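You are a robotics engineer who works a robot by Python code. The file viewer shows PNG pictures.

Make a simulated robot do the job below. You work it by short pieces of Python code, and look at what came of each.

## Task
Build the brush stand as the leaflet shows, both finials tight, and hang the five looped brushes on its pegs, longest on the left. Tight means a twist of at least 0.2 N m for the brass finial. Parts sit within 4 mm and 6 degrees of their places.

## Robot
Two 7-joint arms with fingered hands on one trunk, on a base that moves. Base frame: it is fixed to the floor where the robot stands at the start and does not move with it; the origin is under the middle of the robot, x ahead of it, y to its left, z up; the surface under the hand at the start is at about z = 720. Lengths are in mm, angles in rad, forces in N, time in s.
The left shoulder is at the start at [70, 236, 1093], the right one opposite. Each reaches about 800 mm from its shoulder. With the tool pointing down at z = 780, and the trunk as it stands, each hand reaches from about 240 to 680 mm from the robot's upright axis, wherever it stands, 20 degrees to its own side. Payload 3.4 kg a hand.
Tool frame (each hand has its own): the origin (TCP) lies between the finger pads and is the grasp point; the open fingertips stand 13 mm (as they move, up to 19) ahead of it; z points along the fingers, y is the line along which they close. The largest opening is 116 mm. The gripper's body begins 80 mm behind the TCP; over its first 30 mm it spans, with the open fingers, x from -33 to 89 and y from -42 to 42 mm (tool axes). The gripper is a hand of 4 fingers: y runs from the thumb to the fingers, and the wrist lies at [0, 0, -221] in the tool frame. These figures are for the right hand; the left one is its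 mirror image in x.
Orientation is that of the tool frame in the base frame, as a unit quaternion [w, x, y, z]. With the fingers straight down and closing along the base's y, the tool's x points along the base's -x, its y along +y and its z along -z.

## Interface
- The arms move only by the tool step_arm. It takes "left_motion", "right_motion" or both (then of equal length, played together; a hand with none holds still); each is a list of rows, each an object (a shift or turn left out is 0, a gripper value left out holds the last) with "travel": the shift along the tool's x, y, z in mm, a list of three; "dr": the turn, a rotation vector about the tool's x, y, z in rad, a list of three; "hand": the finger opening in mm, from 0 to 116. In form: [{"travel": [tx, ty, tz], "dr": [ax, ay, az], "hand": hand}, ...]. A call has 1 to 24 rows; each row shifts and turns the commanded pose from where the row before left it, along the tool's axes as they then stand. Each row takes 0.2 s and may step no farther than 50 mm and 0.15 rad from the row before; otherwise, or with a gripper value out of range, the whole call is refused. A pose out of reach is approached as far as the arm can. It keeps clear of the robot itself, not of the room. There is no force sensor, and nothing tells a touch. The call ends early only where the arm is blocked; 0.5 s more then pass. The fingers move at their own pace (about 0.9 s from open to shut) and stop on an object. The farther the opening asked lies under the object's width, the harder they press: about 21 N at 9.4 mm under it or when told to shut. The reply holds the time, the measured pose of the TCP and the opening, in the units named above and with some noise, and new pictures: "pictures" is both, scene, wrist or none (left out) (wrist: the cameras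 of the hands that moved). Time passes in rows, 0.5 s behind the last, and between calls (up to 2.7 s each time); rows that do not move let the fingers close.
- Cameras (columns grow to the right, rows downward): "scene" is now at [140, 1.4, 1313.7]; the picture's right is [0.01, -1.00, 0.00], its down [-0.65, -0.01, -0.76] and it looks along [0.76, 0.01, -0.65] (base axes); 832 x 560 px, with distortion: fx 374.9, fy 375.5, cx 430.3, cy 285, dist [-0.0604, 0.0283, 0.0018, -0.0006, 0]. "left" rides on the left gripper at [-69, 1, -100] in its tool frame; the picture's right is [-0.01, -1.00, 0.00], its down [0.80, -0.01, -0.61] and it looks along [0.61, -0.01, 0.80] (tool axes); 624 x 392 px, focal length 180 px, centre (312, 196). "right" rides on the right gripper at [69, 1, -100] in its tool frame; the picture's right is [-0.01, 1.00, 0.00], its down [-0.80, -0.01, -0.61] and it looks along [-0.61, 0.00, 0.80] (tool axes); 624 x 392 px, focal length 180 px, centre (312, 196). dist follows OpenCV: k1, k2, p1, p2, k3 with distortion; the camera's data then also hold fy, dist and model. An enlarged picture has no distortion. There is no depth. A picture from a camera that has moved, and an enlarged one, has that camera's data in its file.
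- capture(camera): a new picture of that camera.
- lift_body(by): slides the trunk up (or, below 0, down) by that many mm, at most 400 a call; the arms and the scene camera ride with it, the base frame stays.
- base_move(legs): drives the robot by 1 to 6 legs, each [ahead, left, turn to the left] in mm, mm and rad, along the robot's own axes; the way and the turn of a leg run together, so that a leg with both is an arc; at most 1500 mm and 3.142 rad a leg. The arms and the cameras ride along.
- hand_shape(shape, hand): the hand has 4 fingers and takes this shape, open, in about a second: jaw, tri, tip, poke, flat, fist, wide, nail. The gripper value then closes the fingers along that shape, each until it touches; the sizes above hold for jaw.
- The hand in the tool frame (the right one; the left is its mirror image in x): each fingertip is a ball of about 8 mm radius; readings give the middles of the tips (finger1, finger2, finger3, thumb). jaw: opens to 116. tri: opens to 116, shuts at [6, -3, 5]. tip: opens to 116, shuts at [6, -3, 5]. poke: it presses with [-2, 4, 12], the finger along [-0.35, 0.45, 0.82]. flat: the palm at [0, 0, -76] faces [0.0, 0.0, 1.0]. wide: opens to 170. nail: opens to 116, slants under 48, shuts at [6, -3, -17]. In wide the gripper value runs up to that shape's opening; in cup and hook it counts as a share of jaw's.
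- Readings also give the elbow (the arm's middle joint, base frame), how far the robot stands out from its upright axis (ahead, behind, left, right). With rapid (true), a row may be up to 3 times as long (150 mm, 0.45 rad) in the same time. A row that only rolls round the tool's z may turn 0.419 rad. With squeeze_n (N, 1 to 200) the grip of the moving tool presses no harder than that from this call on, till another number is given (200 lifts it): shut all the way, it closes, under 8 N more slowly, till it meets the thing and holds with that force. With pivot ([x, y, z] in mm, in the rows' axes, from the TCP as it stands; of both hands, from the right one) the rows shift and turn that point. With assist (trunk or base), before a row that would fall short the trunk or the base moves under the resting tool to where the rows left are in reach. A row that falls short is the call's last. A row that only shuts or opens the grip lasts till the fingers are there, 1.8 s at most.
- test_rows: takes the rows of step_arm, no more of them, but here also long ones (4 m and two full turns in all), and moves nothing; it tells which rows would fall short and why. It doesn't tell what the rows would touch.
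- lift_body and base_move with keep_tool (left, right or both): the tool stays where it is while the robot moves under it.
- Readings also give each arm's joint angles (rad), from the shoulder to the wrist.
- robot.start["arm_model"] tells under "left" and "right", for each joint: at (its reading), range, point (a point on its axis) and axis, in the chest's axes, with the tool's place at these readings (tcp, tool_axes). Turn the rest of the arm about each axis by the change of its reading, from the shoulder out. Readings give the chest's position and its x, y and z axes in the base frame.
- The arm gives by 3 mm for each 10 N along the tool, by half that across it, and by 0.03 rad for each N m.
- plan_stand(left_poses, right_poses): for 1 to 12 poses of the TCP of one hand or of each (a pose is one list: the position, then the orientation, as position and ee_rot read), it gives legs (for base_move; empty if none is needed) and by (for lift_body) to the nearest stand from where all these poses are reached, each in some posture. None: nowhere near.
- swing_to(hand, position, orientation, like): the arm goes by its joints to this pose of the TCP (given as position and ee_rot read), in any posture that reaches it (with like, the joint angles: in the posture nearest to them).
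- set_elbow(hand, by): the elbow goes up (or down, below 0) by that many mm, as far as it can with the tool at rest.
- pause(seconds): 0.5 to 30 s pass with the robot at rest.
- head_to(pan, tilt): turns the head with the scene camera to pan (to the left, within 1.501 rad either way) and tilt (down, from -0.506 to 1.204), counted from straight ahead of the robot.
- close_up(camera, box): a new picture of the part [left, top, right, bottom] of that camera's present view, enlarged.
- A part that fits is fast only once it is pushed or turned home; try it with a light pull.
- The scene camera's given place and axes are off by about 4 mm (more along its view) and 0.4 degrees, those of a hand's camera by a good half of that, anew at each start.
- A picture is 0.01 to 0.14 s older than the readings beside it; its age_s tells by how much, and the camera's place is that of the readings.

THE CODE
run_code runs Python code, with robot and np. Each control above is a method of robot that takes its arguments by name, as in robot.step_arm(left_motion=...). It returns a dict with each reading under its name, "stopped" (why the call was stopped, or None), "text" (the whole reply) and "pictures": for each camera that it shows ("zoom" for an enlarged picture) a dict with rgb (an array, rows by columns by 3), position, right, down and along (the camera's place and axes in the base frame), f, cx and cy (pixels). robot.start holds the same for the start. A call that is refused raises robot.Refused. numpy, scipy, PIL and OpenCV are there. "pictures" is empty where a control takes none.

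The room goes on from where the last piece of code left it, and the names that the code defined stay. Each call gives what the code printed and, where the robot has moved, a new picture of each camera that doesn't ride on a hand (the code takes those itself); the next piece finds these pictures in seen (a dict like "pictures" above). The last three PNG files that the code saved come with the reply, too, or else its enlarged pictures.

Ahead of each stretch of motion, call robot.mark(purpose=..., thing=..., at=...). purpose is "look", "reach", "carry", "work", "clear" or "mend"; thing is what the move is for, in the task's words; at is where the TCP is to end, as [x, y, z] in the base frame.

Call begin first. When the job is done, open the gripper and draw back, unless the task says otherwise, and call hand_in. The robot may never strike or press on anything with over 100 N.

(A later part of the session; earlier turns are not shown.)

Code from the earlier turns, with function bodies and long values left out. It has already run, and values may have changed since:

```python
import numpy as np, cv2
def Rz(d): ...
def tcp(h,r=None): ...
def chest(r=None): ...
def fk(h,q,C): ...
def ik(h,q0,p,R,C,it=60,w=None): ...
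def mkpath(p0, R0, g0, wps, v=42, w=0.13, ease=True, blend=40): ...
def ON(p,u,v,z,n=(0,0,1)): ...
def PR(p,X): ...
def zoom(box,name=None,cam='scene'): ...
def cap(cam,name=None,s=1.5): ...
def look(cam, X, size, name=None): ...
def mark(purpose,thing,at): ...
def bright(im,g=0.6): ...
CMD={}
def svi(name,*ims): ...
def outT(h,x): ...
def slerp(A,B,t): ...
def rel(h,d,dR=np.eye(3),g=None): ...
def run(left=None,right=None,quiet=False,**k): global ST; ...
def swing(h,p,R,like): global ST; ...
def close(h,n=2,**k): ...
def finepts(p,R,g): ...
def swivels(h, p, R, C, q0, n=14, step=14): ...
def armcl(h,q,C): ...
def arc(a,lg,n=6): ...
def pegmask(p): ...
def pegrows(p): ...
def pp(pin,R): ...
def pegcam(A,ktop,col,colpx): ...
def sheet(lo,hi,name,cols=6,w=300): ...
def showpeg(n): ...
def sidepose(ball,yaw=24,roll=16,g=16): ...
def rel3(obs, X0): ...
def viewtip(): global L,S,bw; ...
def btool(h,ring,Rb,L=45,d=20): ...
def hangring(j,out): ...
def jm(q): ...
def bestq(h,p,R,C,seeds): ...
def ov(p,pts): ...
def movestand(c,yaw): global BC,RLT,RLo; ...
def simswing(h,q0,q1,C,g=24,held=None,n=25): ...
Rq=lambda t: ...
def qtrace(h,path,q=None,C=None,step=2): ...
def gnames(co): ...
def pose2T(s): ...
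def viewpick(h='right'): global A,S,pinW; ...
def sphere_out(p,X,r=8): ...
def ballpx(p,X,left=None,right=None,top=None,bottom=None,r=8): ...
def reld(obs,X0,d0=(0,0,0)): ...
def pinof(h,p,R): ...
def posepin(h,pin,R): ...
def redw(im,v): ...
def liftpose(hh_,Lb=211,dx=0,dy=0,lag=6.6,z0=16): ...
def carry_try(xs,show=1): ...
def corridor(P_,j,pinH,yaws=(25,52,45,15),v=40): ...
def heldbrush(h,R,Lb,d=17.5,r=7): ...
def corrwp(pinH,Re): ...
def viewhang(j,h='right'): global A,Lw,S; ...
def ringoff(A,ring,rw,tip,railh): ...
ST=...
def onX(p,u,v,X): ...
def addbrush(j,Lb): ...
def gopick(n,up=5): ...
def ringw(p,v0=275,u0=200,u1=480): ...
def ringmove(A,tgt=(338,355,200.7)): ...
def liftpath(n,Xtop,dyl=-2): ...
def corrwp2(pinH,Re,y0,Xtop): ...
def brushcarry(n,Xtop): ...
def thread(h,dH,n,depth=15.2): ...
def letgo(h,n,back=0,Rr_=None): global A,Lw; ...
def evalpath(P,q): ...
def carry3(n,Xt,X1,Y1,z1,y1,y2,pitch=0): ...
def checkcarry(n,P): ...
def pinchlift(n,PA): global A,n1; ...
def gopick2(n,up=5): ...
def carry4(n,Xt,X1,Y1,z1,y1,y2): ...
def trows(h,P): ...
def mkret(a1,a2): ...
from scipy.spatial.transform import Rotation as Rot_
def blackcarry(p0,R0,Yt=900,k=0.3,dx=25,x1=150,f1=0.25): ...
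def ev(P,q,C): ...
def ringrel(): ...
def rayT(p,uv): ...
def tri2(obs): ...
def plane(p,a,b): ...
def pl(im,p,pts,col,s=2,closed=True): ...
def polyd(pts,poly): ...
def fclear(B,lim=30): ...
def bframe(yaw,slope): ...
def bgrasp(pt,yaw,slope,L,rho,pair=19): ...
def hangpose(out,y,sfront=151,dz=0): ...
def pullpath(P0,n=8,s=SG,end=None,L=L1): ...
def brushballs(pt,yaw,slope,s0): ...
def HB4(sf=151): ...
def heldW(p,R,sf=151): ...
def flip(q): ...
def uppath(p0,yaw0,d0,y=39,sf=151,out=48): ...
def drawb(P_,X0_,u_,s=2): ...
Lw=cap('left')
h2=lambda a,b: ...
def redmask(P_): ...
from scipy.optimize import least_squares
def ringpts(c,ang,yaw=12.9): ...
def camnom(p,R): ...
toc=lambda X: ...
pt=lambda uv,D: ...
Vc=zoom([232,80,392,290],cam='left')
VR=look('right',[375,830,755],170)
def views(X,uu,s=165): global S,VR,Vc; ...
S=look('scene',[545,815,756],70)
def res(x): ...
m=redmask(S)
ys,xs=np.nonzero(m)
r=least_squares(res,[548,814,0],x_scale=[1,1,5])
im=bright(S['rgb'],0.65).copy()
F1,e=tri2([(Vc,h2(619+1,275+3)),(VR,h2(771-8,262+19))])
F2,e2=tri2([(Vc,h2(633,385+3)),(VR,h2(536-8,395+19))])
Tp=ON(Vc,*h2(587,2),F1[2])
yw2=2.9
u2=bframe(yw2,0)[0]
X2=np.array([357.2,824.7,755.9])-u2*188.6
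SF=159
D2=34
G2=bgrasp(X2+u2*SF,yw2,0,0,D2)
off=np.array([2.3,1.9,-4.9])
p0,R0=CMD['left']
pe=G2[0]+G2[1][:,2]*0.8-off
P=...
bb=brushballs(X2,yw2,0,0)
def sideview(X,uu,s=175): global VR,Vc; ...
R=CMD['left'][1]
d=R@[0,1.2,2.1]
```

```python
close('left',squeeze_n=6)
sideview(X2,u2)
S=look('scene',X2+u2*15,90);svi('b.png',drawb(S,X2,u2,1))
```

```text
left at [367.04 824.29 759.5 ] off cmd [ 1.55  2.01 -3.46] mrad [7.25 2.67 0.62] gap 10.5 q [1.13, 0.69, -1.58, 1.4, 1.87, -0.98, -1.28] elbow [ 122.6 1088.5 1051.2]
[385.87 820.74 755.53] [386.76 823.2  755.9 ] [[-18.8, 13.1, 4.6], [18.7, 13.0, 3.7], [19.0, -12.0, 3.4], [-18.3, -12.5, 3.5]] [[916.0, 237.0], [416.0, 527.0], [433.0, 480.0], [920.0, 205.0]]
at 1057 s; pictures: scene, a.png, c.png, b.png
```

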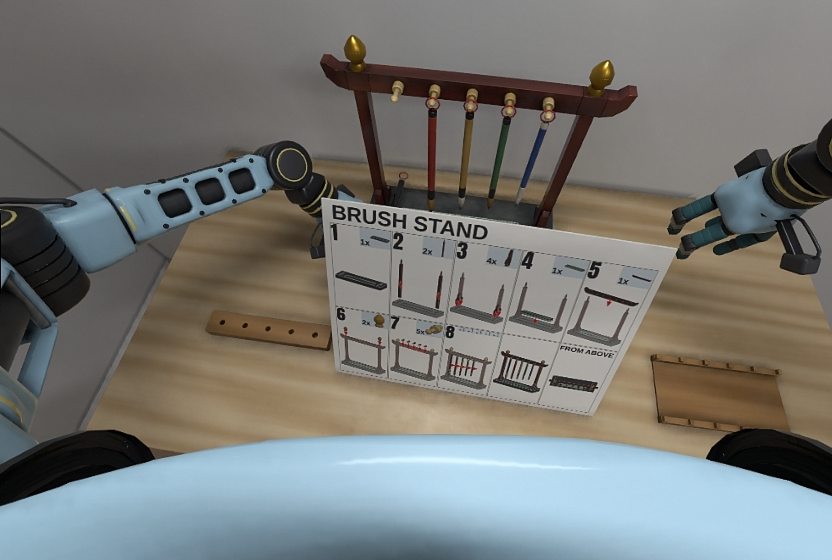

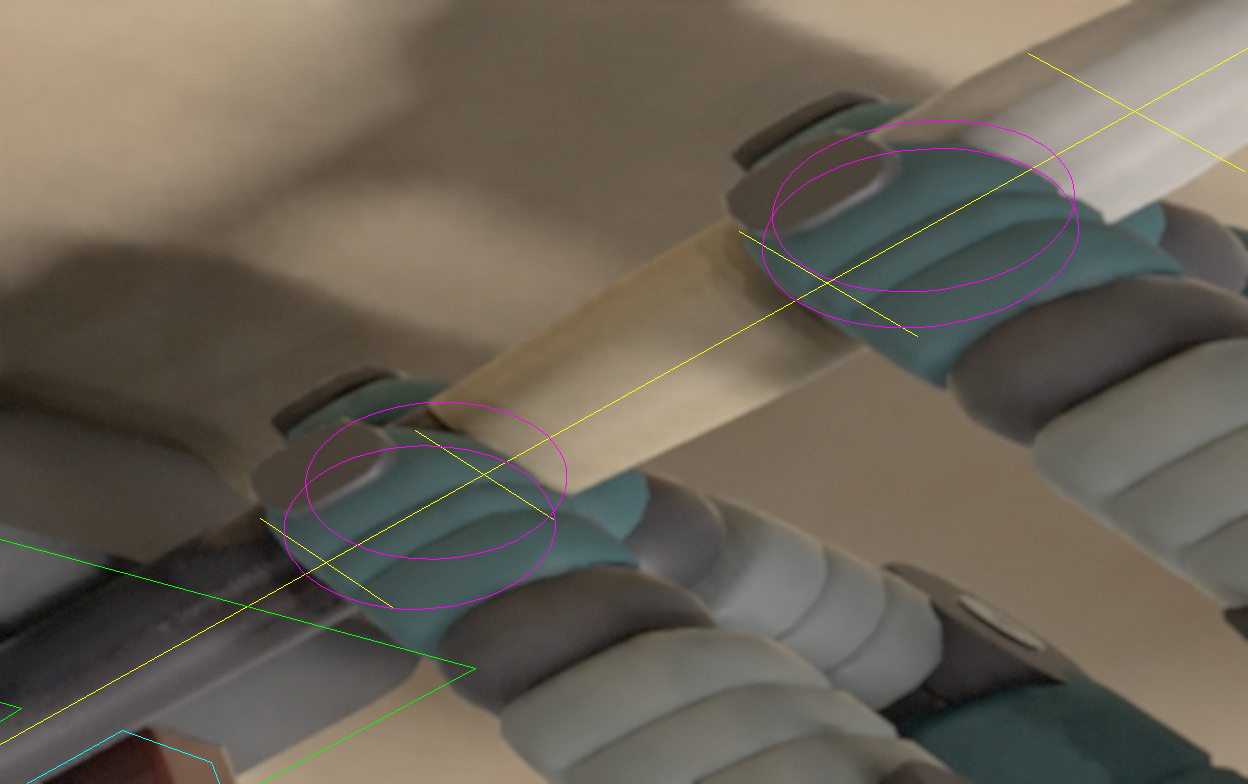

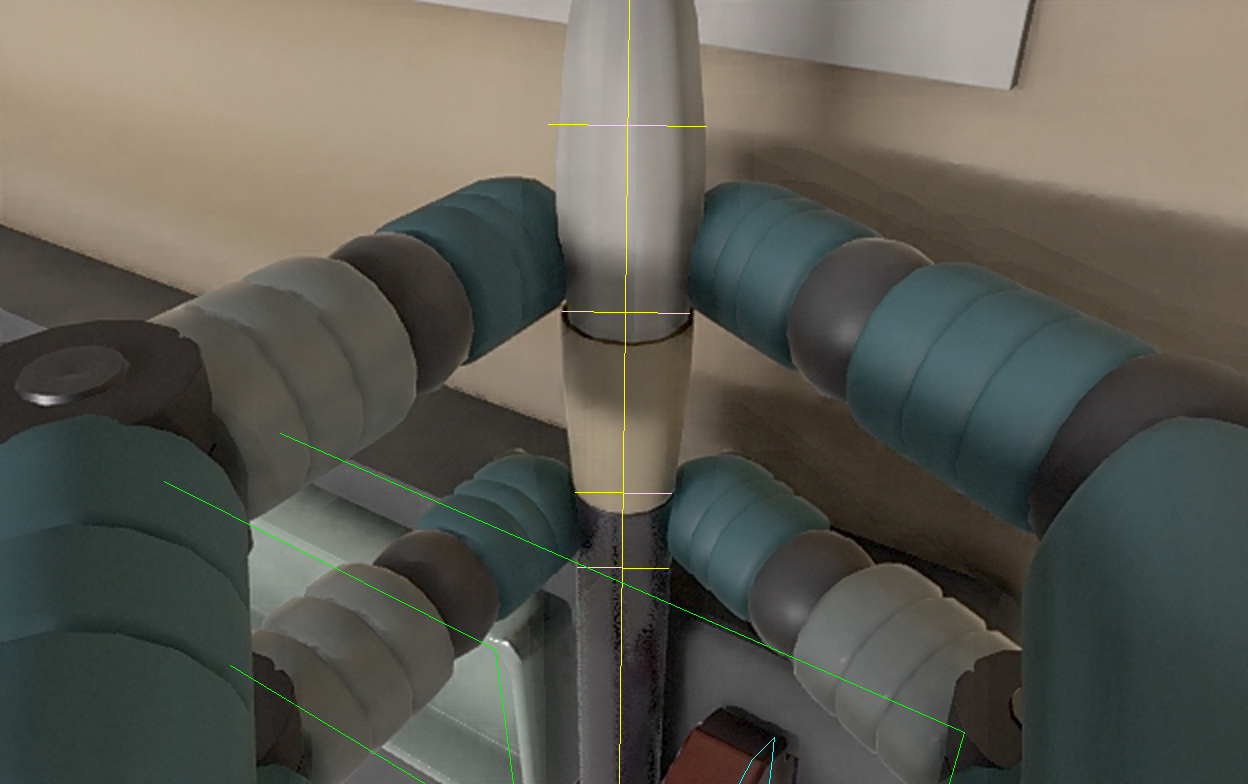

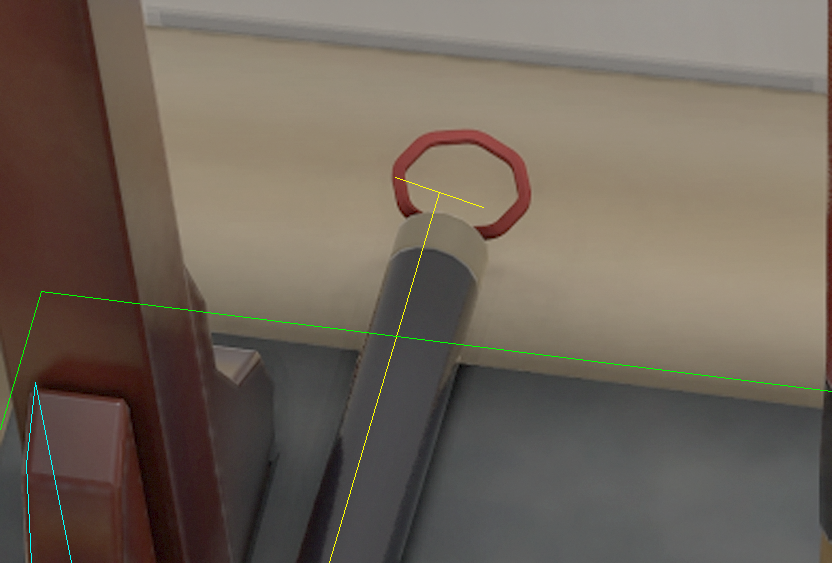

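```python
SF=159;YH=36;off=np.array([1.6,2.0,-3.8]);pm=CMD['left'][0]+off;C=chest();q=np.array(ST['left_joint angles'])
def uppath(p0,yaw0,d0,y=YH,sf=SF,out=50,ym=15):
    pe,Re_=hangpose(out,y,sf);dend=y+1.32-ym;W=[]
    for dp,ya,pi_,f in(([-1,-1,7],0,0,0),([-6,-2,24],0.25,6,0),([-20,2,46],1,26,0),([-32,4,62],1,52,0.0),(None,1,76,0.3)):
        R=bgrasp([0,0,0],yaw0+(ym-yaw0)*ya,-pi_,0,d0+(dend-d0)*f)[1]
        W.append((p0+dp if dp else np.array([350,pe[1]+34,830]),R,0))
    W+=[(pe+[-26,16,-2],bgrasp([0,0,0],ym,-90,0,d0+(dend-d0)*0.75)[1],0),(pe,Re_,0)]
    pa=mkpath(p0,bgrasp([0,0,0],yaw0,0,0,d0)[1],0,W[:2],v=9,w=0.05)
    return [(p,R,0) for p,R,g in pa+mkpath(*pa[-1],W[2:],v=22,w=0.11,blend=8)]
Pu=uppath(pm,yw2,D2);qq=q.copy();QS=[]
for i,(p,R,g) in enumerate(Pu):
    qq,ep,er=ik('left',qq,p,R,C);QS.append(qq)
    print(i,p.round(),'ring',(p+R@[SF+28,0,4.7]).round(),qq,round(ep,1),fclear(heldW(p,R,SF),18),fclear(finepts(p,R,12),25),armcl('left',qq,C))
trows('left',[(p-off,R,g) for p,R,g in Pu])
for qs in swivels('left',*hangpose(50,YH,SF),C,[0.6,0.8,-1.3,1.8,1.1,0.4,-1.85],n=5): print(qs,fk('left',qs,C)[2][3].round(),armcl('left',qs,C))
```

```text
0 [367. 824. 763.] ring [553. 812. 759.] [ 1.14  0.69 -1.58  1.4   1.88 -0.99 -1.28] 0.0 {'base': 3.6, 'postL': 5.9, 'brLb': 9.4, 'buLb': 9.4, 'trayin': 7.9, 'bracket': 7.9} {'table': 23.2, 'base': 10.8, 'trayin': 22.4, 'plate': 24.7, 'bracket': 25.0} (68, 'leaf')
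1 [365. 823. 770.] ring [551. 808. 772.] [ 1.14  0.72 -1.57  1.44  1.87 -0.97 -1.28] 0.2 {'base': 11.8, 'postL': 7.9, 'brLb': 11.8, 'buLb': 11.8, 'trayin': 7.2, 'bracket': 9.6} {'base': 14.1} (63, 'leaf')
2 [363. 823. 777.] ring [549. 805. 785.] [ 1.15  0.74 -1.57  1.49  1.85 -0.95 -1.29] 0.2 {'postL': 10.3, 'brLb': 14.3, 'buLb': 16.1, 'trayin': 11.9, 'bracket': 11.9} {'base': 19.0} (58, 'leaf')
3 [362. 822. 781.] ring [547. 802. 794.] [ 1.15  0.76 -1.57  1.52  1.84 -0.94 -1.29] 0.1 {'postL': 11.9, 'brLb': 16.2, 'trayin': 16.1, 'bracket': 13.6} {'base': 23.0} (55, 'leaf')
4 [361. 822. 783.] ring [546. 800. 799.] [ 1.15  0.77 -1.57  1.54  1.83 -0.93 -1.3 ] 0.0 {'postL': 12.6, 'brLb': 17.1, 'bracket': 14.4} {'base': 24.9} (54, 'leaf')
5 [359. 823. 787.] ring [542. 797. 812.] [ 1.15  0.8  -1.56  1.58  1.82 -0.9  -1.33] 0.0 {'postL': 14.4, 'bracket': 16.0} {} (52, 'leaf')
6 [355. 824. 793.] ring [534. 791. 836.] [ 1.13  0.86 -1.55  1.66  1.79 -0.83 -1.4 ] 0.0 {} {} (51, 'leaf')
7 [351. 825. 799.] ring [523. 785. 860.] [ 1.11  0.91 -1.54  1.73  1.77 -0.77 -1.47] 0.0 {} {} (54, 'leaf')
8 [347. 826. 805.] ring [511. 780. 882.] [ 1.08  0.96 -1.53  1.78  1.76 -0.71 -1.56] 0.0 {} {} (60, 'leaf')
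9 [344. 827. 809.] ring [499. 783. 904.] [ 1.04  1.02 -1.52  1.85  1.74 -0.6  -1.62] 0.0 {} {} (65, 'leaf')
10 [342. 827. 812.] ring [486. 786. 924.] [ 0.99  1.07 -1.51  1.9   1.73 -0.49 -1.7 ] 0.0 {} {} (71, 'leaf')
11 [339. 828. 816.] ring [471. 790. 943.] [ 0.94  1.11 -1.5   1.94  1.74 -0.38 -1.81] 0.0 {} {} (78, 'leaf')
12 [336. 828. 820.] ring [454. 794. 961.] [ 0.86  1.14 -1.46  1.97  1.82 -0.27 -1.98] 0.1 {} {'leaf': 22.5} (84, 'leaf')
13 [338. 827. 823.] ring [441. 797. 976.] [ 0.73  1.15 -1.36  1.97  1.95 -0.19 -2.22] 0.0 {} {'leaf': 20.6} (86, 'leaf')
14 [341. 825. 825.] ring [429. 800. 988.] [ 0.52  1.12 -1.16  1.96  2.1  -0.16 -2.51] 0.0 {} {'leaf': 19.8} (87, 'leaf')
15 [345. 824. 827.] ring [415. 803. 999.] [ 0.27  1.04 -0.91  1.94  2.21 -0.18 -2.78] 0.2 {'pegin0': 17.4} {'leaf': 19.6} (87, 'leaf')
16 [349. 822. 829.] ring [ 401.  806. 1008.] [ 0.07  0.92 -0.69  1.91  2.25 -0.25 -3.  ] 0.2 {} {'leaf': 19.5} (82, 'holder')
17 [357. 816. 832.] ring [ 392.  805. 1016.] [-0.11  0.67 -0.44  1.87  2.01 -0.39 -3.  ] 0.0 {} {'leaf': 18.6} (66, 'holder')
18 [367. 809. 835.] ring [ 384.  803. 1021.] [-0.23  0.16 -0.08  1.83  1.59 -0.76 -3.  ] 2.0 {} {'leaf': 21.3} (55, 'holder')
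19 [381. 800. 838.] ring [ 385.  797. 1025.] [-0.27  0.25 -0.18  1.8   1.66 -0.59 -3.  ] 42.1 {} {'leaf': 23.9, 'table': 21.7, 'plate': 23.8} (31, 'holder')
20 [395. 791. 839.] ring [ 398.  789. 1026.] [-0.22  0.25 -0.23  1.77  1.65 -0.52 -3.  ] 39.8 {'pegin0': 13.2} {'leaf': 21.8, 'table': 22.7, 'plate': 21.8} (32, 'holder')
21 [401. 788. 839.] ring [ 405.  785. 1026.] [-0.2   0.25 -0.26  1.75  1.65 -0.49 -3.  ] 38.9 {'pegin0': 6.8} {'leaf': 19.8, 'table': 23.2, 'plate': 21.7} (30, 'leaf')
left hand would fall short: row 20 (row 20: joint 7 at its end (1 is at the shoulder); short by 16.0 mm and 0.087 rad; another posture of the arm reaches the last pose; with assist the robot looks for a place from which the rows are in reach)
left fingertips at the last pose, as now bent (base frame): [[1271.0, 59.0, 820.0], [1271.0, 60.0, 858.0], [1296.0, 55.0, 858.0], [1296.0, 55.0, 821.0]]
[ 0.5   0.82 -1.27  1.72  1.16  0.41 -1.92] [  20. 1104.  973.] (12, 'leaf')
[ 0.58  0.84 -1.37  1.72  1.24  0.46 -1.96] [  30. 1107.  982.] (13, 'leaf')
[ 0.67  0.85 -1.48  1.72  1.32  0.51 -1.99] [  40. 1110.  991.] (13, 'leaf')
[ 0.76  0.85 -1.59  1.72  1.39  0.56 -2.01] [  51. 1112. 1001.] (13, 'leaf')
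[ 0.85  0.84 -1.7   1.72  1.46  0.62 -2.03] [  62. 1113. 1012.] (13, 'leaf')
[ 0.94  0.83 -1.82  1.72  1.52  0.67 -2.04] [  73. 1113. 1022.] (13, 'leaf')
[ 0.43  0.81 -1.17  1.72  1.06  0.37 -1.86] [  11. 1099.  964.] (12, 'leaf')
[ 0.37  0.79 -1.09  1.72  0.95  0.33 -1.79] [   3. 1094.  956.] (12, 'leaf')
[ 0.31  0.76 -1.02  1.72  0.84  0.3  -1.71] [  -4. 1089.  950.] (12, 'leaf')
[ 0.27  0.74 -0.96  1.72  0.72  0.28 -1.63] [ -11. 1085.  944.] (12, 'leaf')
[ 0.23  0.72 -0.91  1.72  0.6   0.26 -1.53] [ -16. 1080.  939.] (12, 'leaf')
at 1057 s; pictures: scene
```

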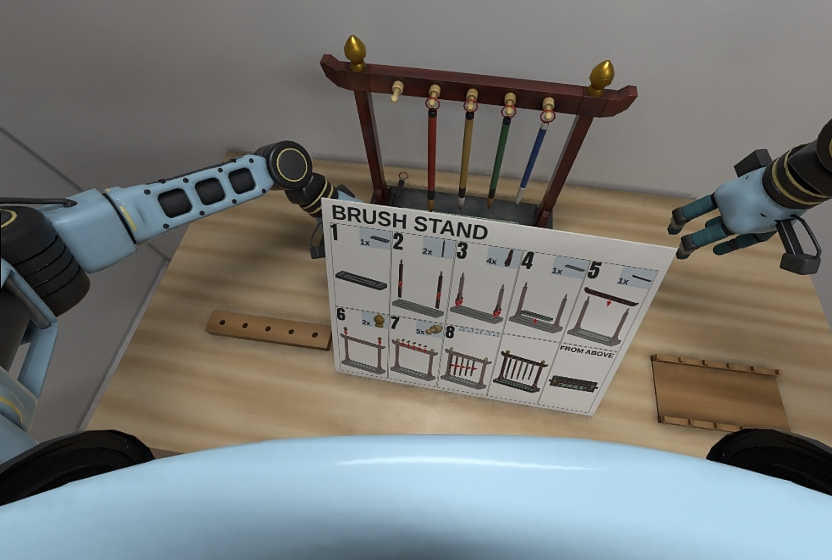

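```python
YH=39
def simsw(q0,q1,n=12):
    for t in np.linspace(0,1,n):
        qq=q0+(q1-q0)*t;p,R,_,_=fk('left',qq,C)
        print(round(t,2),p.round(),'ring',(p+R@[SF+28,0,4.7]).round(),fclear(heldW(p,R,SF),30),fclear(finepts(p,R,12),30),armcl('left',qq,C))
pe,Re_=hangpose(62,41,SF,dz=-2);pe=pe+[0,8,0]
best=None
for qs in swivels('left',pe,Re_,C,[0.9,0.85,-1.7,1.8,1.5,0.6,-2.0],n=4): print(qs)
qe,ep,er=ik('left',np.array([0.95,0.9,-1.75,1.8,1.6,0.65,-2.1]),pe,Re_,C,it=200);print(qe,ep)
simsw(QS[10],qe)
```

```text
[ 0.92  0.88 -1.79  1.7   1.28  0.64 -1.82]
[ 1.    0.87 -1.9   1.7   1.35  0.69 -1.85]
[ 1.09  0.84 -2.02  1.7   1.41  0.74 -1.86]
[ 1.17  0.81 -2.13  1.7   1.48  0.8  -1.87]
[ 1.26  0.77 -2.24  1.7   1.54  0.86 -1.88]
[ 0.83  0.89 -1.68  1.7   1.2   0.59 -1.79]
[ 0.74  0.89 -1.57  1.7   1.13  0.54 -1.76]
[ 0.66  0.89 -1.46  1.7   1.04  0.5  -1.71]
[ 0.58  0.88 -1.36  1.7   0.95  0.46 -1.66]
[ 0.96  0.88 -1.84  1.7   1.31  0.66 -1.84] 0.0870937499133341
0.0 [342. 827. 813.] ring [486. 786. 924.] {'postL': 27.5} {'leaf': 28.1} (71, 'leaf')
0.09 [354. 825. 809.] ring [490. 788. 932.] {'postL': 24.8} {} (67, 'leaf')
0.18 [366. 823. 806.] ring [492. 790. 940.] {'postL': 23.1} {} (63, 'leaf')
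0.27 [376. 821. 805.] ring [492. 791. 949.] {'postL': 22.2} {} (59, 'leaf')
0.36 [384. 818. 805.] ring [488. 792. 959.] {'postL': 22.3} {} (56, 'leaf')
0.45 [391. 816. 807.] ring [482. 793. 968.] {'postL': 23.2} {'base': 29.0, 'trayin': 29.6, 'bracket': 27.9} (52, 'leaf')
0.55 [395. 813. 810.] ring [474. 793. 978.] {'base': 25.1, 'postL': 25.0, 'trayin': 26.9, 'railon': 24.9} {'trayin': 26.4, 'bracket': 25.2} (49, 'leaf')
0.64 [398. 810. 813.] ring [462. 792. 988.] {'base': 20.6, 'postL': 26.7, 'trayin': 23.3, 'railon': 14.8, 'pegin0': 25.3} {'trayin': 26.3, 'bracket': 26.2} (46, 'leaf')
0.73 [399. 807. 818.] ring [448. 792. 998.] {'base': 18.7, 'postL': 28.1, 'trayin': 21.2, 'railon': 6.3, 'pegin0': 14.1} {'table': 29.6, 'trayin': 28.8, 'bracket': 29.8} (44, 'leaf')
0.82 [398. 803. 824.] ring [ 432.  792. 1007.] {'base': 20.7, 'trayin': 20.4, 'railon': 14.8, 'pegin0': 4.8} {'table': 25.8} (41, 'leaf')
0.91 [395. 800. 830.] ring [ 413.  792. 1016.] {'base': 25.7, 'trayin': 21.8, 'pegin0': 1.2} {'table': 23.0, 'plate': 27.8} (39, 'leaf')
1.0 [389. 796. 837.] ring [ 393.  793. 1024.] {'trayin': 26.9, 'pegin0': 19.2} {'table': 21.2, 'plate': 23.8} (37, 'leaf')
at 1057 s; pictures: none, as the robot has not moved
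```

```python
Re_=hangpose(62,46,SF)[1];pe=np.array([345,838,838.])
qe,ep,er=ik('left',np.array([1.0,0.95,-1.8,1.8,1.5,0.7,-2.0]),pe,Re_,C,it=200);print(qe,ep)
simsw(QS[11],qe)
Pf=mkpath(pe,Re_,0,[(hangpose(50,YH,SF)[0]+[-22,14,0],slerp(Re_,hangpose(50,YH,SF)[1],0.6),0),(*hangpose(50,YH,SF),0)],v=22,w=0.08,blend=10)
qq=qe.copy()
for p,R,g in Pf+[(*hangpose(19,YH,SF,dz=-4),0)]:
    qq,ep,er=ik('left',qq,p,R,C);print(p.round(),qq,fclear(heldW(p,R,SF),18),fclear(finepts(p,R,12),25),armcl('left',qq,C))
```

```text
[ 1.04  1.04 -1.99  1.76  1.07  0.76 -1.62] 0.013374884519259502
0.0 [339. 828. 816.] ring [471. 790. 943.] {'postL': 27.8} {'leaf': 25.0} (78, 'leaf')
0.09 [351. 833. 811.] ring [475. 799. 947.] {'postL': 18.1} {} (77, 'leaf')
0.18 [360. 837. 808.] ring [475. 807. 952.] {'postL': 10.4} {} (76, 'leaf')
0.27 [368. 841. 806.] ring [473. 813. 959.] {'postL': 4.6} {} (76, 'leaf')
0.36 [374. 844. 806.] ring [467. 818. 966.] {'postL': 0.5} {} (77, 'leaf')
0.45 [378. 846. 808.] ring [459. 822. 975.] {'postL': -3.2, 'tipL': 29.3, 'railon': 28.2} {} (78, 'leaf')
0.55 [379. 847. 811.] ring [447. 825. 984.] {'postL': 1.0, 'tipL': 22.4, 'railon': 20.1} {} (80, 'leaf')
0.64 [377. 847. 815.] ring [432. 827. 993.] {'postL': 15.1, 'tipL': 25.9, 'railon': 21.7} {} (82, 'leaf')
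0.73 [373. 846. 820.] ring [ 415.  829. 1002.] {} {'table': 28.6} (82, 'holder')
0.82 [366. 843. 826.] ring [ 395.  830. 1010.] {} {'table': 25.7} (73, 'holder')
0.91 [357. 841. 832.] ring [ 372.  832. 1018.] {} {'table': 23.5} (65, 'holder')
1.0 [345. 838. 838.] ring [ 348.  835. 1025.] {} {'table': 22.0} (57, 'holder')
[353. 830. 838.] [ 1.03  1.01 -1.96  1.76  1.12  0.74 -1.66] {} {'table': 22.3} (57, 'holder')
[367. 815. 839.] [ 1.    0.96 -1.91  1.75  1.21  0.7  -1.74] {} {'table': 22.8} (56, 'holder')
[382. 800. 839.] [ 0.97  0.9  -1.87  1.73  1.3   0.67 -1.83] {} {'table': 23.2} (42, 'leaf')
[395. 792. 839.] [ 0.95  0.86 -1.83  1.7   1.37  0.65 -1.89] {'pegin0': 13.0} {'table': 23.2, 'plate': 23.4} (29, 'leaf')
[401. 788. 839.] [ 0.94  0.84 -1.81  1.69  1.4   0.65 -1.92] {'pegin0': 6.8} {'table': 23.2, 'plate': 22.3} (23, 'leaf')
[432. 787. 835.] [ 0.98  0.76 -1.82  1.56  1.36  0.64 -1.82] {'trayin': 15.4, 'railon': 9.8, 'pegin0': -9.5} {'table': 19.2, 'postL': 14.1, 'plate': 19.5, 'hung1': 21.0, 'bracket': 7.7} (29, 'leaf')
at 1057 s; pictures: none, as the robot has not moved
```

```python
import itertools
def mincl(q0,q1,n=9):
    w=(999,'')
    for t in np.linspace(0,1,n):
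        qq=q0+(q1-q0)*t;p,R,_,_=fk('left',qq,C)
        for nm,cl in(('held',fclear(heldW(p,R,SF),200)),('hand',fclear(finepts(p,R,12),200))):
            for k,v in cl.items():
                v=v+(6 if k in('table','plate','leaf') else 0)
                if v<w[0]: w=(v,nm+k)
    return w
outs=[]
for (sx,sy,sz,pit,ym),(ex,ey,hd,sw_) in itertools.product(((335,830,818,46,15),(320,842,820,46,22),(305,852,822,46,26),(325,835,822,54,22)),((355,806,44,0.9),(345,812,48,0.9),(365,802,42,0.9),(345,812,48,1.1),(335,820,52,1.1))):
    Rs=bgrasp([0,0,0],ym,-pit,0,D2-4)[1];qs,ep,_=ik('left',QS[10],np.array([sx,sy,sz],float),Rs,C,it=200)
    qe,ep2,_=ik('left',np.array([sw_,0.95,-1.75-(sw_-0.9)*1.3,1.8,1.4,0.65,-1.9]),np.array([ex,ey,837.]),hangpose(62,hd,SF)[1],C,it=200)
    outs.append((mincl(qs,qe),(sx,sy,sz,pit,ym),(ex,ey,hd,sw_),qs.round(2).tolist(),qe.round(2).tolist()))
for o in sorted(outs,key=lambda o:-o[0][0])[:7]: print(o)
```

```text
((17.7, 'heldpegin0'), (335, 830, 818, 46, 15), (335, 820, 52, 1.1), [0.98, 1.14, -1.56, 2.02, 1.42, -0.3, -1.5], [1.17, 0.97, -2.14, 1.74, 1.03, 0.81, -1.56])
((16.3, 'heldpostL'), (325, 835, 822, 54, 22), (365, 802, 42, 0.9), [0.78, 1.18, -1.39, 1.98, 2.01, -0.29, -2.3], [0.91, 0.94, -1.82, 1.77, 1.25, 0.66, -1.83])
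((15.2, 'heldpegin0'), (335, 830, 818, 46, 15), (345, 812, 48, 0.9), [0.98, 1.14, -1.56, 2.02, 1.42, -0.3, -1.5], [0.97, 0.99, -1.9, 1.76, 1.04, 0.7, -1.62])
((14.8, 'heldpostL'), (325, 835, 822, 54, 22), (355, 806, 44, 0.9), [0.78, 1.18, -1.39, 1.98, 2.01, -0.29, -2.3], [0.92, 0.97, -1.85, 1.78, 1.17, 0.67, -1.76])
((14.5, 'heldpegin0'), (320, 842, 820, 46, 22), (365, 802, 42, 0.9), [0.91, 1.19, -1.47, 1.99, 1.84, -0.41, -2.0], [0.91, 0.94, -1.82, 1.77, 1.25, 0.66, -1.83])
((14.0, 'heldpegin0'), (335, 830, 818, 46, 15), (345, 812, 48, 1.1), [0.98, 1.14, -1.56, 2.02, 1.42, -0.3, -1.5], [1.12, 0.96, -2.09, 1.76, 1.15, 0.77, -1.68])
((13.6, 'heldpostL'), (320, 842, 820, 46, 22), (355, 806, 44, 0.9), [0.91, 1.19, -1.47, 1.99, 1.84, -0.41, -2.0], [0.92, 0.97, -1.85, 1.78, 1.17, 0.67, -1.76])
at 1057 s; pictures: none, as the robot has not moved
```

```python
outs=[]
for (sx,sy,sz,pit,ym,dd),(ex,ey,ez,pe_,de,sw_) in itertools.product(((325,836,818,45,18,30),(315,842,820,45,22,28)),((330,832,830,74,30,1.1),(335,828,830,76,28,1.05),(325,836,830,72,30,1.15),(338,824,832,80,28,1.1))):
    Rs=bgrasp([0,0,0],ym,-pit,0,dd)[1];qs,ep,_=ik('left',QS[10],np.array([sx,sy,sz],float),Rs,C,it=200)
    qe,ep2,_=ik('left',np.array([sw_,1.05,-1.75-(sw_-0.9)*1.3,1.9,1.3,0.45,-1.7]),np.array([ex,ey,ez],float),bgrasp([0,0,0],20,-pe_,0,de)[1],C,it=200)
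    outs.append((mincl(qs,qe),(sx,sy,sz,pit,ym,dd),(ex,ey,ez,pe_,de,sw_),qs.round(2).tolist(),qe.round(2).tolist()))
for o in sorted(outs,key=lambda o:-o[0][0]): print(o)
```

```text
((20.2, 'heldpostL'), (315, 842, 820, 45, 22, 28), (338, 824, 832, 80, 28, 1.1), [0.95, 1.2, -1.52, 2.03, 1.68, -0.39, -1.83], [1.14, 1.07, -2.04, 1.88, 1.17, 0.55, -1.62])
((19.5, 'heldpostL'), (315, 842, 820, 45, 22, 28), (335, 828, 830, 76, 28, 1.05), [0.95, 1.2, -1.52, 2.03, 1.68, -0.39, -1.83], [1.14, 1.11, -2.01, 1.92, 1.14, 0.45, -1.56])
((18.6, 'heldpostL'), (325, 836, 818, 45, 18, 30), (338, 824, 832, 80, 28, 1.1), [0.95, 1.17, -1.53, 2.01, 1.62, -0.35, -1.73], [1.14, 1.07, -2.04, 1.88, 1.17, 0.55, -1.62])
((18.6, 'heldpostL'), (315, 842, 820, 45, 22, 28), (325, 836, 830, 72, 30, 1.15), [0.95, 1.2, -1.52, 2.03, 1.68, -0.39, -1.83], [1.31, 1.13, -2.18, 1.94, 1.08, 0.44, -1.43])
((17.6, 'heldpostL'), (325, 836, 818, 45, 18, 30), (335, 828, 830, 76, 28, 1.05), [0.95, 1.17, -1.53, 2.01, 1.62, -0.35, -1.73], [1.14, 1.11, -2.01, 1.92, 1.14, 0.45, -1.56])
((17.0, 'heldpostL'), (315, 842, 820, 45, 22, 28), (330, 832, 830, 74, 30, 1.1), [0.95, 1.2, -1.52, 2.03, 1.68, -0.39, -1.83], [1.24, 1.11, -2.11, 1.92, 1.07, 0.46, -1.45])
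((16.8, 'heldpostL'), (325, 836, 818, 45, 18, 30), (325, 836, 830, 72, 30, 1.15), [0.95, 1.17, -1.53, 2.01, 1.62, -0.35, -1.73], [1.31, 1.13, -2.18, 1.94, 1.08, 0.44, -1.43])
((15.3, 'heldpostL'), (325, 836, 818, 45, 18, 30), (330, 832, 830, 74, 30, 1.1), [0.95, 1.17, -1.53, 2.01, 1.62, -0.35, -1.73], [1.24, 1.11, -2.11, 1.92, 1.07, 0.46, -1.45])
at 1057 s; pictures: none, as the robot has not moved
```

```python
W=[]
for dp,ya,pi_,dd in(([-1,-1,7],2.9,0,34),([-6,-2,24],6.5,6,34),([-26,6,48],17,24,32)):
    W.append((pm+dp,bgrasp([0,0,0],ya,-pi_,0,dd)[1],0))
W.append((np.array([315,842,820.]),bgrasp([0,0,0],22,-45,0,28)[1],0))
pa=mkpath(pm,CMD['left'][1],0,W[:2],v=9,w=0.05);Pu=[(p,R,0) for p,R,g in pa+mkpath(*pa[-1],W[2:],v=20,w=0.1,blend=8)]
qq=np.array(ST['left_joint angles'])
for i,(p,R,g) in enumerate(Pu):
    qq,ep,er=ik('left',qq,p,R,C);print(i,p.round(),'ring',(p+R@[SF+28,0,4.7]).round(),qq,fclear(heldW(p,R,SF),22),fclear(finepts(p,R,12),25))
P=[(p-off,R,0) for p,R,g in Pu];trows('left',P)
mark('carry','black brush',P[-1][0])
run(left=P,squeeze_n=6)
def gripview():
    global Vc,VR
    Vc=zoom([252,110,372,250],cam='left');VR=look('right',tcp('left')[0],130)
    svi('a.png',bright(Vc['rgb'],0.6),bright(VR['rgb'],0.6));print(ST['left_fingertips'])
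gripview()
p,R=tcp('left');rg=p+R@[SF+28,0,4.7];S=look('scene',rg,110);svi('b.png',ov(S,[rg]))
```

```text
0 [366. 824. 763.] ring [553. 812. 759.] [ 1.14  0.69 -1.57  1.4   1.88 -0.99 -1.28] {'base': 3.7, 'postL': 5.9, 'brLb': 9.4, 'buLb': 9.4, 'trayin': 7.8, 'bracket': 7.9} {'table': 23.3, 'base': 10.8, 'trayin': 22.5, 'plate': 24.7, 'bracket': 25.0}
1 [365. 823. 770.] ring [551. 808. 772.] [ 1.14  0.72 -1.57  1.44  1.87 -0.97 -1.29] {'base': 12.0, 'postL': 8.2, 'brLb': 12.2, 'buLb': 12.2, 'trayin': 7.0, 'bracket': 9.8} {'base': 14.2}
2 [363. 823. 777.] ring [549. 803. 785.] [ 1.15  0.74 -1.57  1.49  1.85 -0.96 -1.3 ] {'base': 19.9, 'postL': 10.9, 'brLb': 15.1, 'buLb': 16.8, 'trayin': 11.8, 'bracket': 12.4} {'base': 19.0}
3 [362. 822. 781.] ring [547. 800. 794.] [ 1.15  0.76 -1.57  1.52  1.84 -0.95 -1.31] {'postL': 12.7, 'brLb': 17.2, 'trayin': 15.9, 'bracket': 14.3} {'base': 23.0}
4 [361. 822. 783.] ring [546. 799. 799.] [ 1.15  0.77 -1.57  1.53  1.84 -0.94 -1.31] {'postL': 13.6, 'brLb': 18.2, 'trayin': 18.0, 'bracket': 15.1} {'base': 24.9}
5 [358. 823. 787.] ring [541. 795. 811.] [ 1.15  0.8  -1.57  1.58  1.82 -0.91 -1.34] {'postL': 15.1, 'brLb': 20.4, 'bracket': 16.5} {}
6 [353. 826. 793.] ring [532. 789. 833.] [ 1.14  0.85 -1.56  1.65  1.79 -0.86 -1.39] {'postL': 18.5, 'bracket': 20.0} {}
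7 [348. 828. 799.] ring [521. 784. 854.] [ 1.13  0.91 -1.55  1.72  1.76 -0.81 -1.45] {} {}
8 [342. 830. 806.] ring [508. 779. 875.] [ 1.12  0.96 -1.54  1.79  1.74 -0.77 -1.52] {} {}
9 [336. 833. 810.] ring [494. 779. 895.] [ 1.09  1.02 -1.54  1.86  1.71 -0.68 -1.57] {} {}
10 [329. 836. 813.] ring [478. 782. 914.] [ 1.05  1.09 -1.54  1.93  1.68 -0.59 -1.63] {} {'leaf': 24.8}
11 [322. 839. 816.] ring [460. 785. 931.] [ 1.01  1.15 -1.54  1.99  1.67 -0.49 -1.71] {} {'leaf': 21.2}
12 [317. 841. 819.] ring [446. 788. 944.] [ 0.98  1.19 -1.53  2.02  1.68 -0.42 -1.79] {} {'leaf': 17.6}
13 [315. 842. 820.] ring [439. 789. 949.] [ 0.96  1.2  -1.53  2.03  1.69 -0.38 -1.84] {} {'leaf': 16.1}
every row is in reach
left fingertips at the last pose, as now bent (base frame): [[1282.0, 177.0, 808.0], [1284.0, 150.0, 835.0], [1307.0, 144.0, 827.0], [1305.0, 170.0, 801.0]]
left at [315.01 843.25 819.1 ] off cmd [ 1.61  3.25 -4.7 ] mrad [7.05 0.67 1.14] gap 10.5 q [0.96, 1.21, -1.54, 2.04, 1.67, -0.38, -1.82] elbow [   8.02 1167.92 1079.7 ]
[[-18.8, 13.1, 4.6], [18.7, 13.0, 3.7], [18.9, -11.0, 3.1], [-18.3, -12.5, 3.5]]
at 1060 s; pictures: scene, a.png, b.png
```

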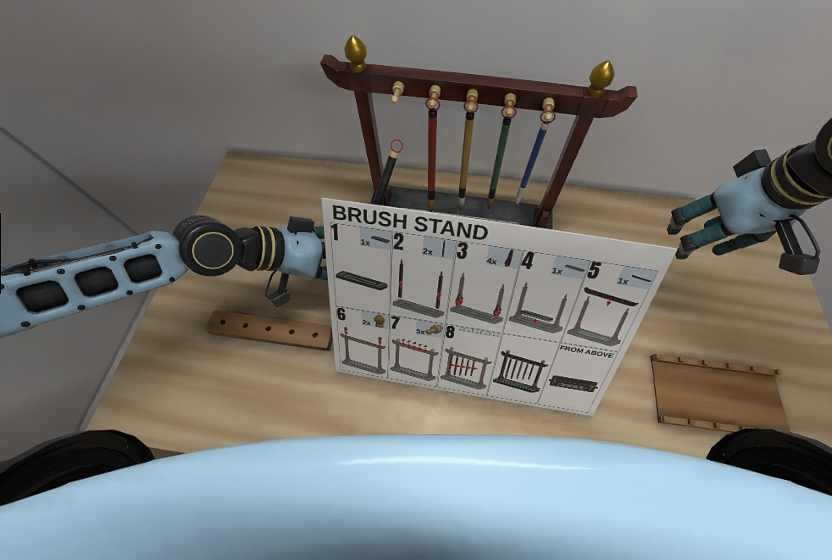

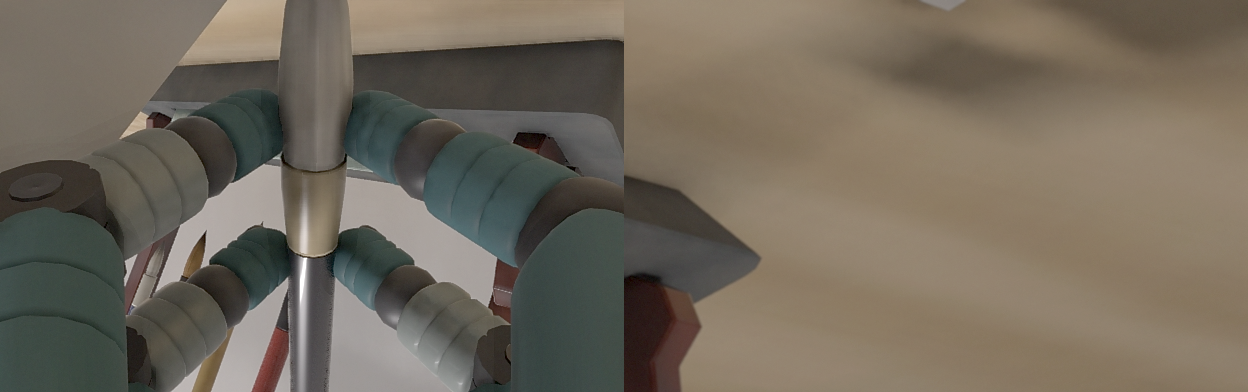

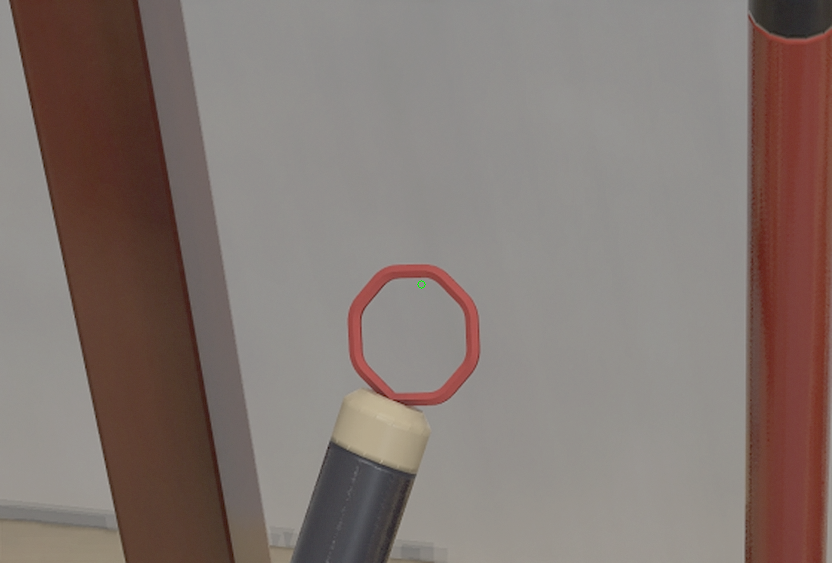

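```python
C=chest();q=np.array(ST['left_joint angles']);SF=153;off=np.array([1.6,2.5,-4.3])
pe=np.array([338,821,833.]);Re_=bgrasp([0,0,0],20,-80,0,28)[1]
qe,ep,_=ik('left',np.array([1.14,1.07,-2.04,1.88,1.17,0.55,-1.62]),pe,Re_,C,it=200);print(qe,ep)
simsw(q,qe,7);mc=mincl(q,qe);print(mc);assert mc[0]>15
mark('carry','black brush',pe)
swing('left',pe-off,Re_,qe)
Vc=zoom([252,110,372,250],cam='left');Lw=cap('left');svi('a.png',bright(Vc['rgb'],0.6),bright(Lw['rgb'],0.6));print(ST['left_fingertips'])
p,R=tcp('left');rg=p+R@[SF+28,0,4.7];S=look('scene',rg,140);svi('b.png',ov(S,[rg]));print(rg)
```

```text
[ 1.13  1.06 -2.03  1.88  1.18  0.55 -1.63] 0.02303921974872763
0.0 [312. 842. 820.] ring [432. 790. 945.] {} {'leaf': 13.8} (96, 'leaf')
0.17 [328. 841. 815.] ring [438. 796. 952.] {'postL': 28.0} {'leaf': 22.1} (91, 'leaf')
0.33 [340. 840. 813.] ring [437. 801. 961.] {'postL': 24.8} {'leaf': 25.9} (86, 'leaf')
0.5 [347. 837. 815.] ring [429. 803. 973.] {'postL': 27.9} {'leaf': 26.9} (83, 'leaf')
0.67 [350. 833. 819.] ring [416. 805. 985.] {} {'leaf': 25.5} (82, 'leaf')
0.83 [347. 827. 825.] ring [396. 805. 998.] {'pegin0': 29.1} {'leaf': 22.1} (82, 'leaf')
1.0 [338. 821. 833.] ring [ 371.  807. 1011.] {} {'leaf': 15.5, 'holder': 28.5} (84, 'leaf')
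(19.8, 'handleaf')
Traceback (most recent call last):
  File "code500", line 6, in <module>
    swing('left',pe-off,Re_,qe)
    ~~~~~^^^^^^^^^^^^^^^^^^^^^^
  File "code49", line 21, in swing
    ST=robot.swing_to(hand=h,position=[float(x) for x in toB(p)],orientation=R2q(RT@R),like=[float(x) for x in like]);CMD[h]=(np.array(p,float),R);print(extra(ST));report([h])
Refused: it found no way there; nothing moved
at 1060 s; pictures: scene
```

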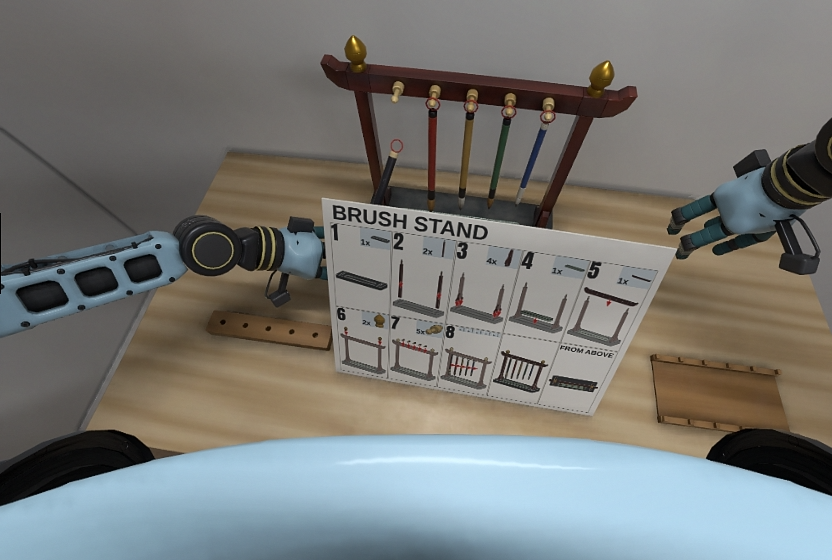

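```python
SF=152.5;YH=39
pc,Rc=CMD['left'];qc,_,_=ik('left',q,pc,Rc,C,it=100);print(q,qc)
def jrows(q0,q1,ts): return [(*fk('left',q0+(q1-q0)*t,C)[:2],0) for t in ts]
PH=hangpose(52,YH,SF)
def build(dq=np.zeros(7),n=8):
    qe_,_,_=ik('left',qe+dq,np.array([352,815,836.])-off,bgrasp([0,0,0],19,-80,0,26)[1],C,it=200)
    Pj=jrows(qc,qe_,np.linspace(0,1,n+1)[1:]**1.15)
    return Pj+[(p,R,0) for p,R,g in mkpath(*Pj[-1],[(PH[0]-off+[-20,12,-2],slerp(Pj[-1][1],PH[1],0.8),0),(PH[0]-off,PH[1],0)],v=16,w=0.07,blend=8,ease=True)]
def trace(P,pr=True,pert=None):
    qq=q.copy();mx=0;e=0
    for i,(p,R,g) in enumerate(P):
        if pert is not None: R=pert@R
        qn,ep,er=ik('left',qq,p+off,R,C);mx=max(mx,np.abs(qn-qq).max());qq=qn;e=max(e,ep)
        if pr: print(i,(p+off).round(),'ring',(p+off+R@[SF+28,0,4.7]).round(),qq,round(ep,1),fclear(heldW(p+off,R,SF),25),fclear(finepts(p+off,R,12),20))
    return qq.round(2),round(mx,2),round(e,1)
P=build();print(trace(P))
for a in(-3,-1.5,1.5,3): print(a,trace(P,False,Rz(a)))
trows('left',P)
```

```text
[ 0.96  1.21 -1.54  2.04  1.67 -0.38 -1.82] [ 0.97  1.21 -1.53  2.04  1.67 -0.38 -1.81]
0 [323. 840. 818.] ring [438. 793. 949.] [ 0.94  1.19 -1.53  2.01  1.67 -0.31 -1.85] 0.0 {} {}
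1 [332. 837. 816.] ring [439. 795. 956.] [ 0.91  1.17 -1.54  2.    1.64 -0.23 -1.86] 0.0 {} {}
2 [341. 834. 816.] ring [438. 796. 963.] [ 0.88  1.15 -1.54  1.98  1.63 -0.14 -1.9 ] 0.0 {} {}
3 [347. 831. 817.] ring [434. 797. 972.] [ 0.79  1.13 -1.46  1.96  1.72 -0.07 -2.07] 0.1 {} {}
4 [352. 827. 820.] ring [427. 798. 982.] [ 0.49  1.08 -1.15  1.94  1.86 -0.1  -2.35] 0.0 {} {}
5 [355. 823. 824.] ring [416. 799. 992.] [ 0.24  0.99 -0.88  1.93  1.99 -0.16 -2.64] 0.0 {'pegin0': 21.8} {}
6 [355. 819. 829.] ring [ 402.  800. 1002.] [ 0.05  0.88 -0.66  1.91  2.07 -0.24 -2.87] 0.2 {'pegin0': 19.7} {'leaf': 18.0}
7 [352. 815. 836.] ring [ 385.  802. 1013.] [-0.11  0.7  -0.45  1.89  2.02 -0.38 -3.  ] 0.0 {} {'leaf': 14.2}
8 [357. 812. 837.] ring [ 386.  800. 1015.] [-0.13  0.62 -0.4   1.87  1.95 -0.43 -3.  ] 0.0 {} {'leaf': 14.9}
9 [367. 807. 840.] ring [ 387.  798. 1019.] [-0.18  0.39 -0.25  1.83  1.77 -0.57 -3.  ] 0.0 {} {'leaf': 18.2}
10 [377. 801. 843.] ring [ 389.  795. 1023.] [-0.2   0.25 -0.17  1.81  1.65 -0.65 -3.  ] 7.1 {'pegin0': 23.6} {}
11 [388. 795. 845.] ring [ 395.  791. 1025.] [-0.2   0.25 -0.2   1.78  1.66 -0.61 -3.  ] 27.2 {'pegin0': 17.2} {}
12 [396. 790. 845.] ring [ 400.  787. 1026.] [-0.18  0.25 -0.22  1.76  1.66 -0.58 -3.  ] 33.0 {'trayin': 24.0, 'pegin0': 11.4} {}
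13 [399. 788. 846.] ring [ 403.  785. 1026.] [-0.18  0.25 -0.23  1.74  1.66 -0.57 -3.  ] 35.9 {'trayin': 22.2, 'pegin0': 8.8} {}
(array([-0.18,  0.25, -0.23,  1.74,  1.66, -0.57, -3.  ]), np.float64(0.31), np.float64(35.9))
-3 (array([-0.16,  0.26, -0.23,  1.72,  1.69, -0.63, -3.  ]), np.float64(0.3), np.float64(39.7))
-1.5 (array([-0.17,  0.25, -0.23,  1.73,  1.68, -0.6 , -3.  ]), np.float64(0.27), np.float64(38.0))
1.5 (array([ 0.49,  0.83, -1.24,  1.73,  1.06,  0.39, -1.83]), np.float64(0.14), np.float64(0.2))
3 (array([ 0.23,  0.73, -0.91,  1.74,  0.63,  0.25, -1.56]), np.float64(0.21), np.float64(0.2))
left hand would fall short: row 12, 13 (row 12: joint 7 at its end (1 is at the shoulder); short by 8.0 mm and 0.052 rad; another posture of the arm reaches the last pose; with assist the robot looks for a place from which the rows are in reach)
left fingertips at the last pose, as now bent (base frame): [[1270.0, 62.0, 827.0], [1270.0, 63.0, 865.0], [1293.0, 56.0, 865.0], [1294.0, 56.0, 828.0]]
at 1060 s; pictures: scene
```

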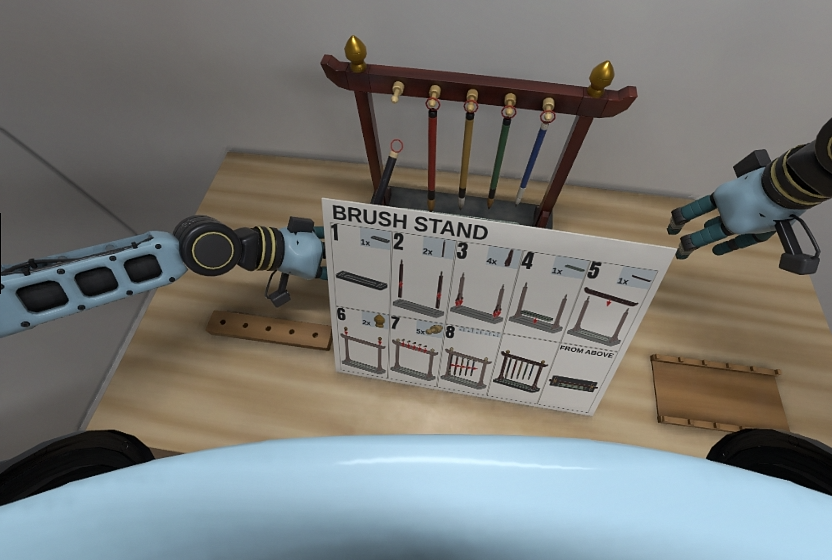

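```python
P0_=build()
def biased(b):
    prof=np.interp(np.arange(len(P0_)),[0,1,2,4,6,9],[0.4,0.8,1,1,0.4,0]);out=[]
    for (p,R,g),k in zip(P0_,prof):
        Rn=Rot_.from_rotvec(R[:,0]*np.radians(b*k*1.15)).as_matrix()@R;out.append((p+R@[0,0,4.7]-Rn@[0,0,4.7],Rn,0))
    return out
for b in(2,3,4,5,6):
    P=biased(b);print(b,trace(P,False),[trace(P,False,Rz(a))[0][4:].tolist() for a in(-1,1)]);trows('left',P)
P=biased(4);print(trace(P))
```

```text
2 (array([ 0.39,  0.81, -1.1 ,  1.71,  0.77,  0.33, -1.59]), np.float64(0.24), np.float64(0.3)) [[1.01, 0.42, -1.72], [0.57, 0.27, -1.46]]
every row is in reach
left fingertips at the last pose, as now bent (base frame): [[1270.0, 62.0, 827.0], [1270.0, 63.0, 865.0], [1293.0, 56.0, 865.0], [1294.0, 56.0, 828.0]]
3 (array([ 0.31,  0.77, -0.98,  1.71,  0.54,  0.29, -1.42]), np.float64(0.28), np.float64(0.2)) [[0.73, 0.34, -1.53], [0.38, 0.25, -1.31]]
every row is in reach
left fingertips at the last pose, as now bent (base frame): [[1270.0, 62.0, 827.0], [1270.0, 63.0, 865.0], [1293.0, 57.0, 865.0], [1294.0, 56.0, 828.0]]
4 (array([ 0.25,  0.74, -0.91,  1.71,  0.37,  0.27, -1.28]), np.float64(0.36), np.float64(0.2)) [[0.52, 0.3, -1.38], [0.24, 0.24, -1.19]]
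every row is in reach
left fingertips at the last pose, as now bent (base frame): [[1270.0, 62.0, 827.0], [1270.0, 63.0, 865.0], [1293.0, 57.0, 865.0], [1294.0, 56.0, 828.0]]
5 (array([ 0.22,  0.72, -0.86,  1.71,  0.23,  0.26, -1.16]), np.float64(0.42), np.float64(0.2)) [[0.36, 0.29, -1.25], [0.12, 0.24, -1.09]]
every row is in reach
left fingertips at the last pose, as now bent (base frame): [[1270.0, 62.0, 827.0], [1270.0, 63.0, 865.0], [1293.0, 57.0, 865.0], [1295.0, 56.0, 828.0]]
6 (array([ 0.19,  0.7 , -0.82,  1.71,  0.12,  0.26, -1.07]), np.float64(0.46), np.float64(0.2)) [[0.22, 0.28, -1.14], [0.01, 0.24, -1.0]]
every row is in reach
left fingertips at the last pose, as now bent (base frame): [[1270.0, 62.0, 827.0], [1270.0, 62.0, 865.0], [1293.0, 56.0, 865.0], [1294.0, 56.0, 828.0]]
0 [323. 840. 818.] ring [438. 793. 949.] [ 0.96  1.19 -1.56  2.04  1.5  -0.29 -1.68] 0.1 {} {'leaf': 17.4}
1 [332. 837. 816.] ring [439. 795. 956.] [ 0.9   1.17 -1.54  2.05  1.14 -0.22 -1.38] 0.0 {} {'leaf': 15.7}
2 [340. 834. 816.] ring [438. 796. 963.] [ 0.75  1.15 -1.4   2.04  0.84 -0.2  -1.17] 0.0 {} {'leaf': 14.5}
3 [347. 830. 817.] ring [434. 797. 972.] [ 0.59  1.12 -1.26  2.02  0.66 -0.15 -1.08] 0.1 {} {'leaf': 14.2}
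4 [352. 827. 820.] ring [427. 798. 982.] [ 0.44  1.07 -1.12  2.    0.53 -0.11 -1.05] 0.0 {} {'leaf': 13.5}
5 [355. 823. 824.] ring [416. 799. 992.] [ 0.37  1.05 -1.07  1.96  0.47 -0.01 -1.07] 0.0 {'pegin0': 21.8} {'leaf': 14.5}
6 [355. 819. 829.] ring [ 402.  800. 1002.] [ 0.33  1.02 -1.04  1.93  0.44  0.1  -1.1 ] 0.0 {'pegin0': 19.7} {'leaf': 14.5}
7 [352. 815. 836.] ring [ 385.  802. 1013.] [ 0.27  1.   -0.99  1.9   0.41  0.2  -1.14] 0.0 {} {'leaf': 11.9}
8 [357. 812. 837.] ring [ 386.  800. 1015.] [ 0.27  0.97 -0.99  1.88  0.41  0.21 -1.16] 0.1 {} {'leaf': 13.8}
9 [367. 807. 840.] ring [ 387.  798. 1019.] [ 0.25  0.91 -0.96  1.83  0.4   0.24 -1.2 ] 0.0 {} {'leaf': 18.2}
10 [377. 801. 843.] ring [ 389.  795. 1023.] [ 0.23  0.85 -0.92  1.8   0.39  0.26 -1.24] 0.0 {'pegin0': 23.6} {}
11 [388. 795. 845.] ring [ 395.  791. 1025.] [ 0.23  0.79 -0.91  1.76  0.38  0.27 -1.27] 0.0 {'pegin0': 17.2} {}
12 [396. 790. 845.] ring [ 400.  787. 1026.] [ 0.25  0.76 -0.91  1.73  0.37  0.27 -1.27] 0.2 {'trayin': 24.0, 'pegin0': 11.4} {}
13 [399. 788. 846.] ring [ 403.  785. 1026.] [ 0.25  0.74 -0.91  1.71  0.37  0.27 -1.28] 0.1 {'trayin': 22.2, 'pegin0': 8.8} {}
(array([ 0.25,  0.74, -0.91,  1.71,  0.37,  0.27, -1.28]), np.float64(0.36), np.float64(0.2))
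at 1060 s; pictures: scene
```

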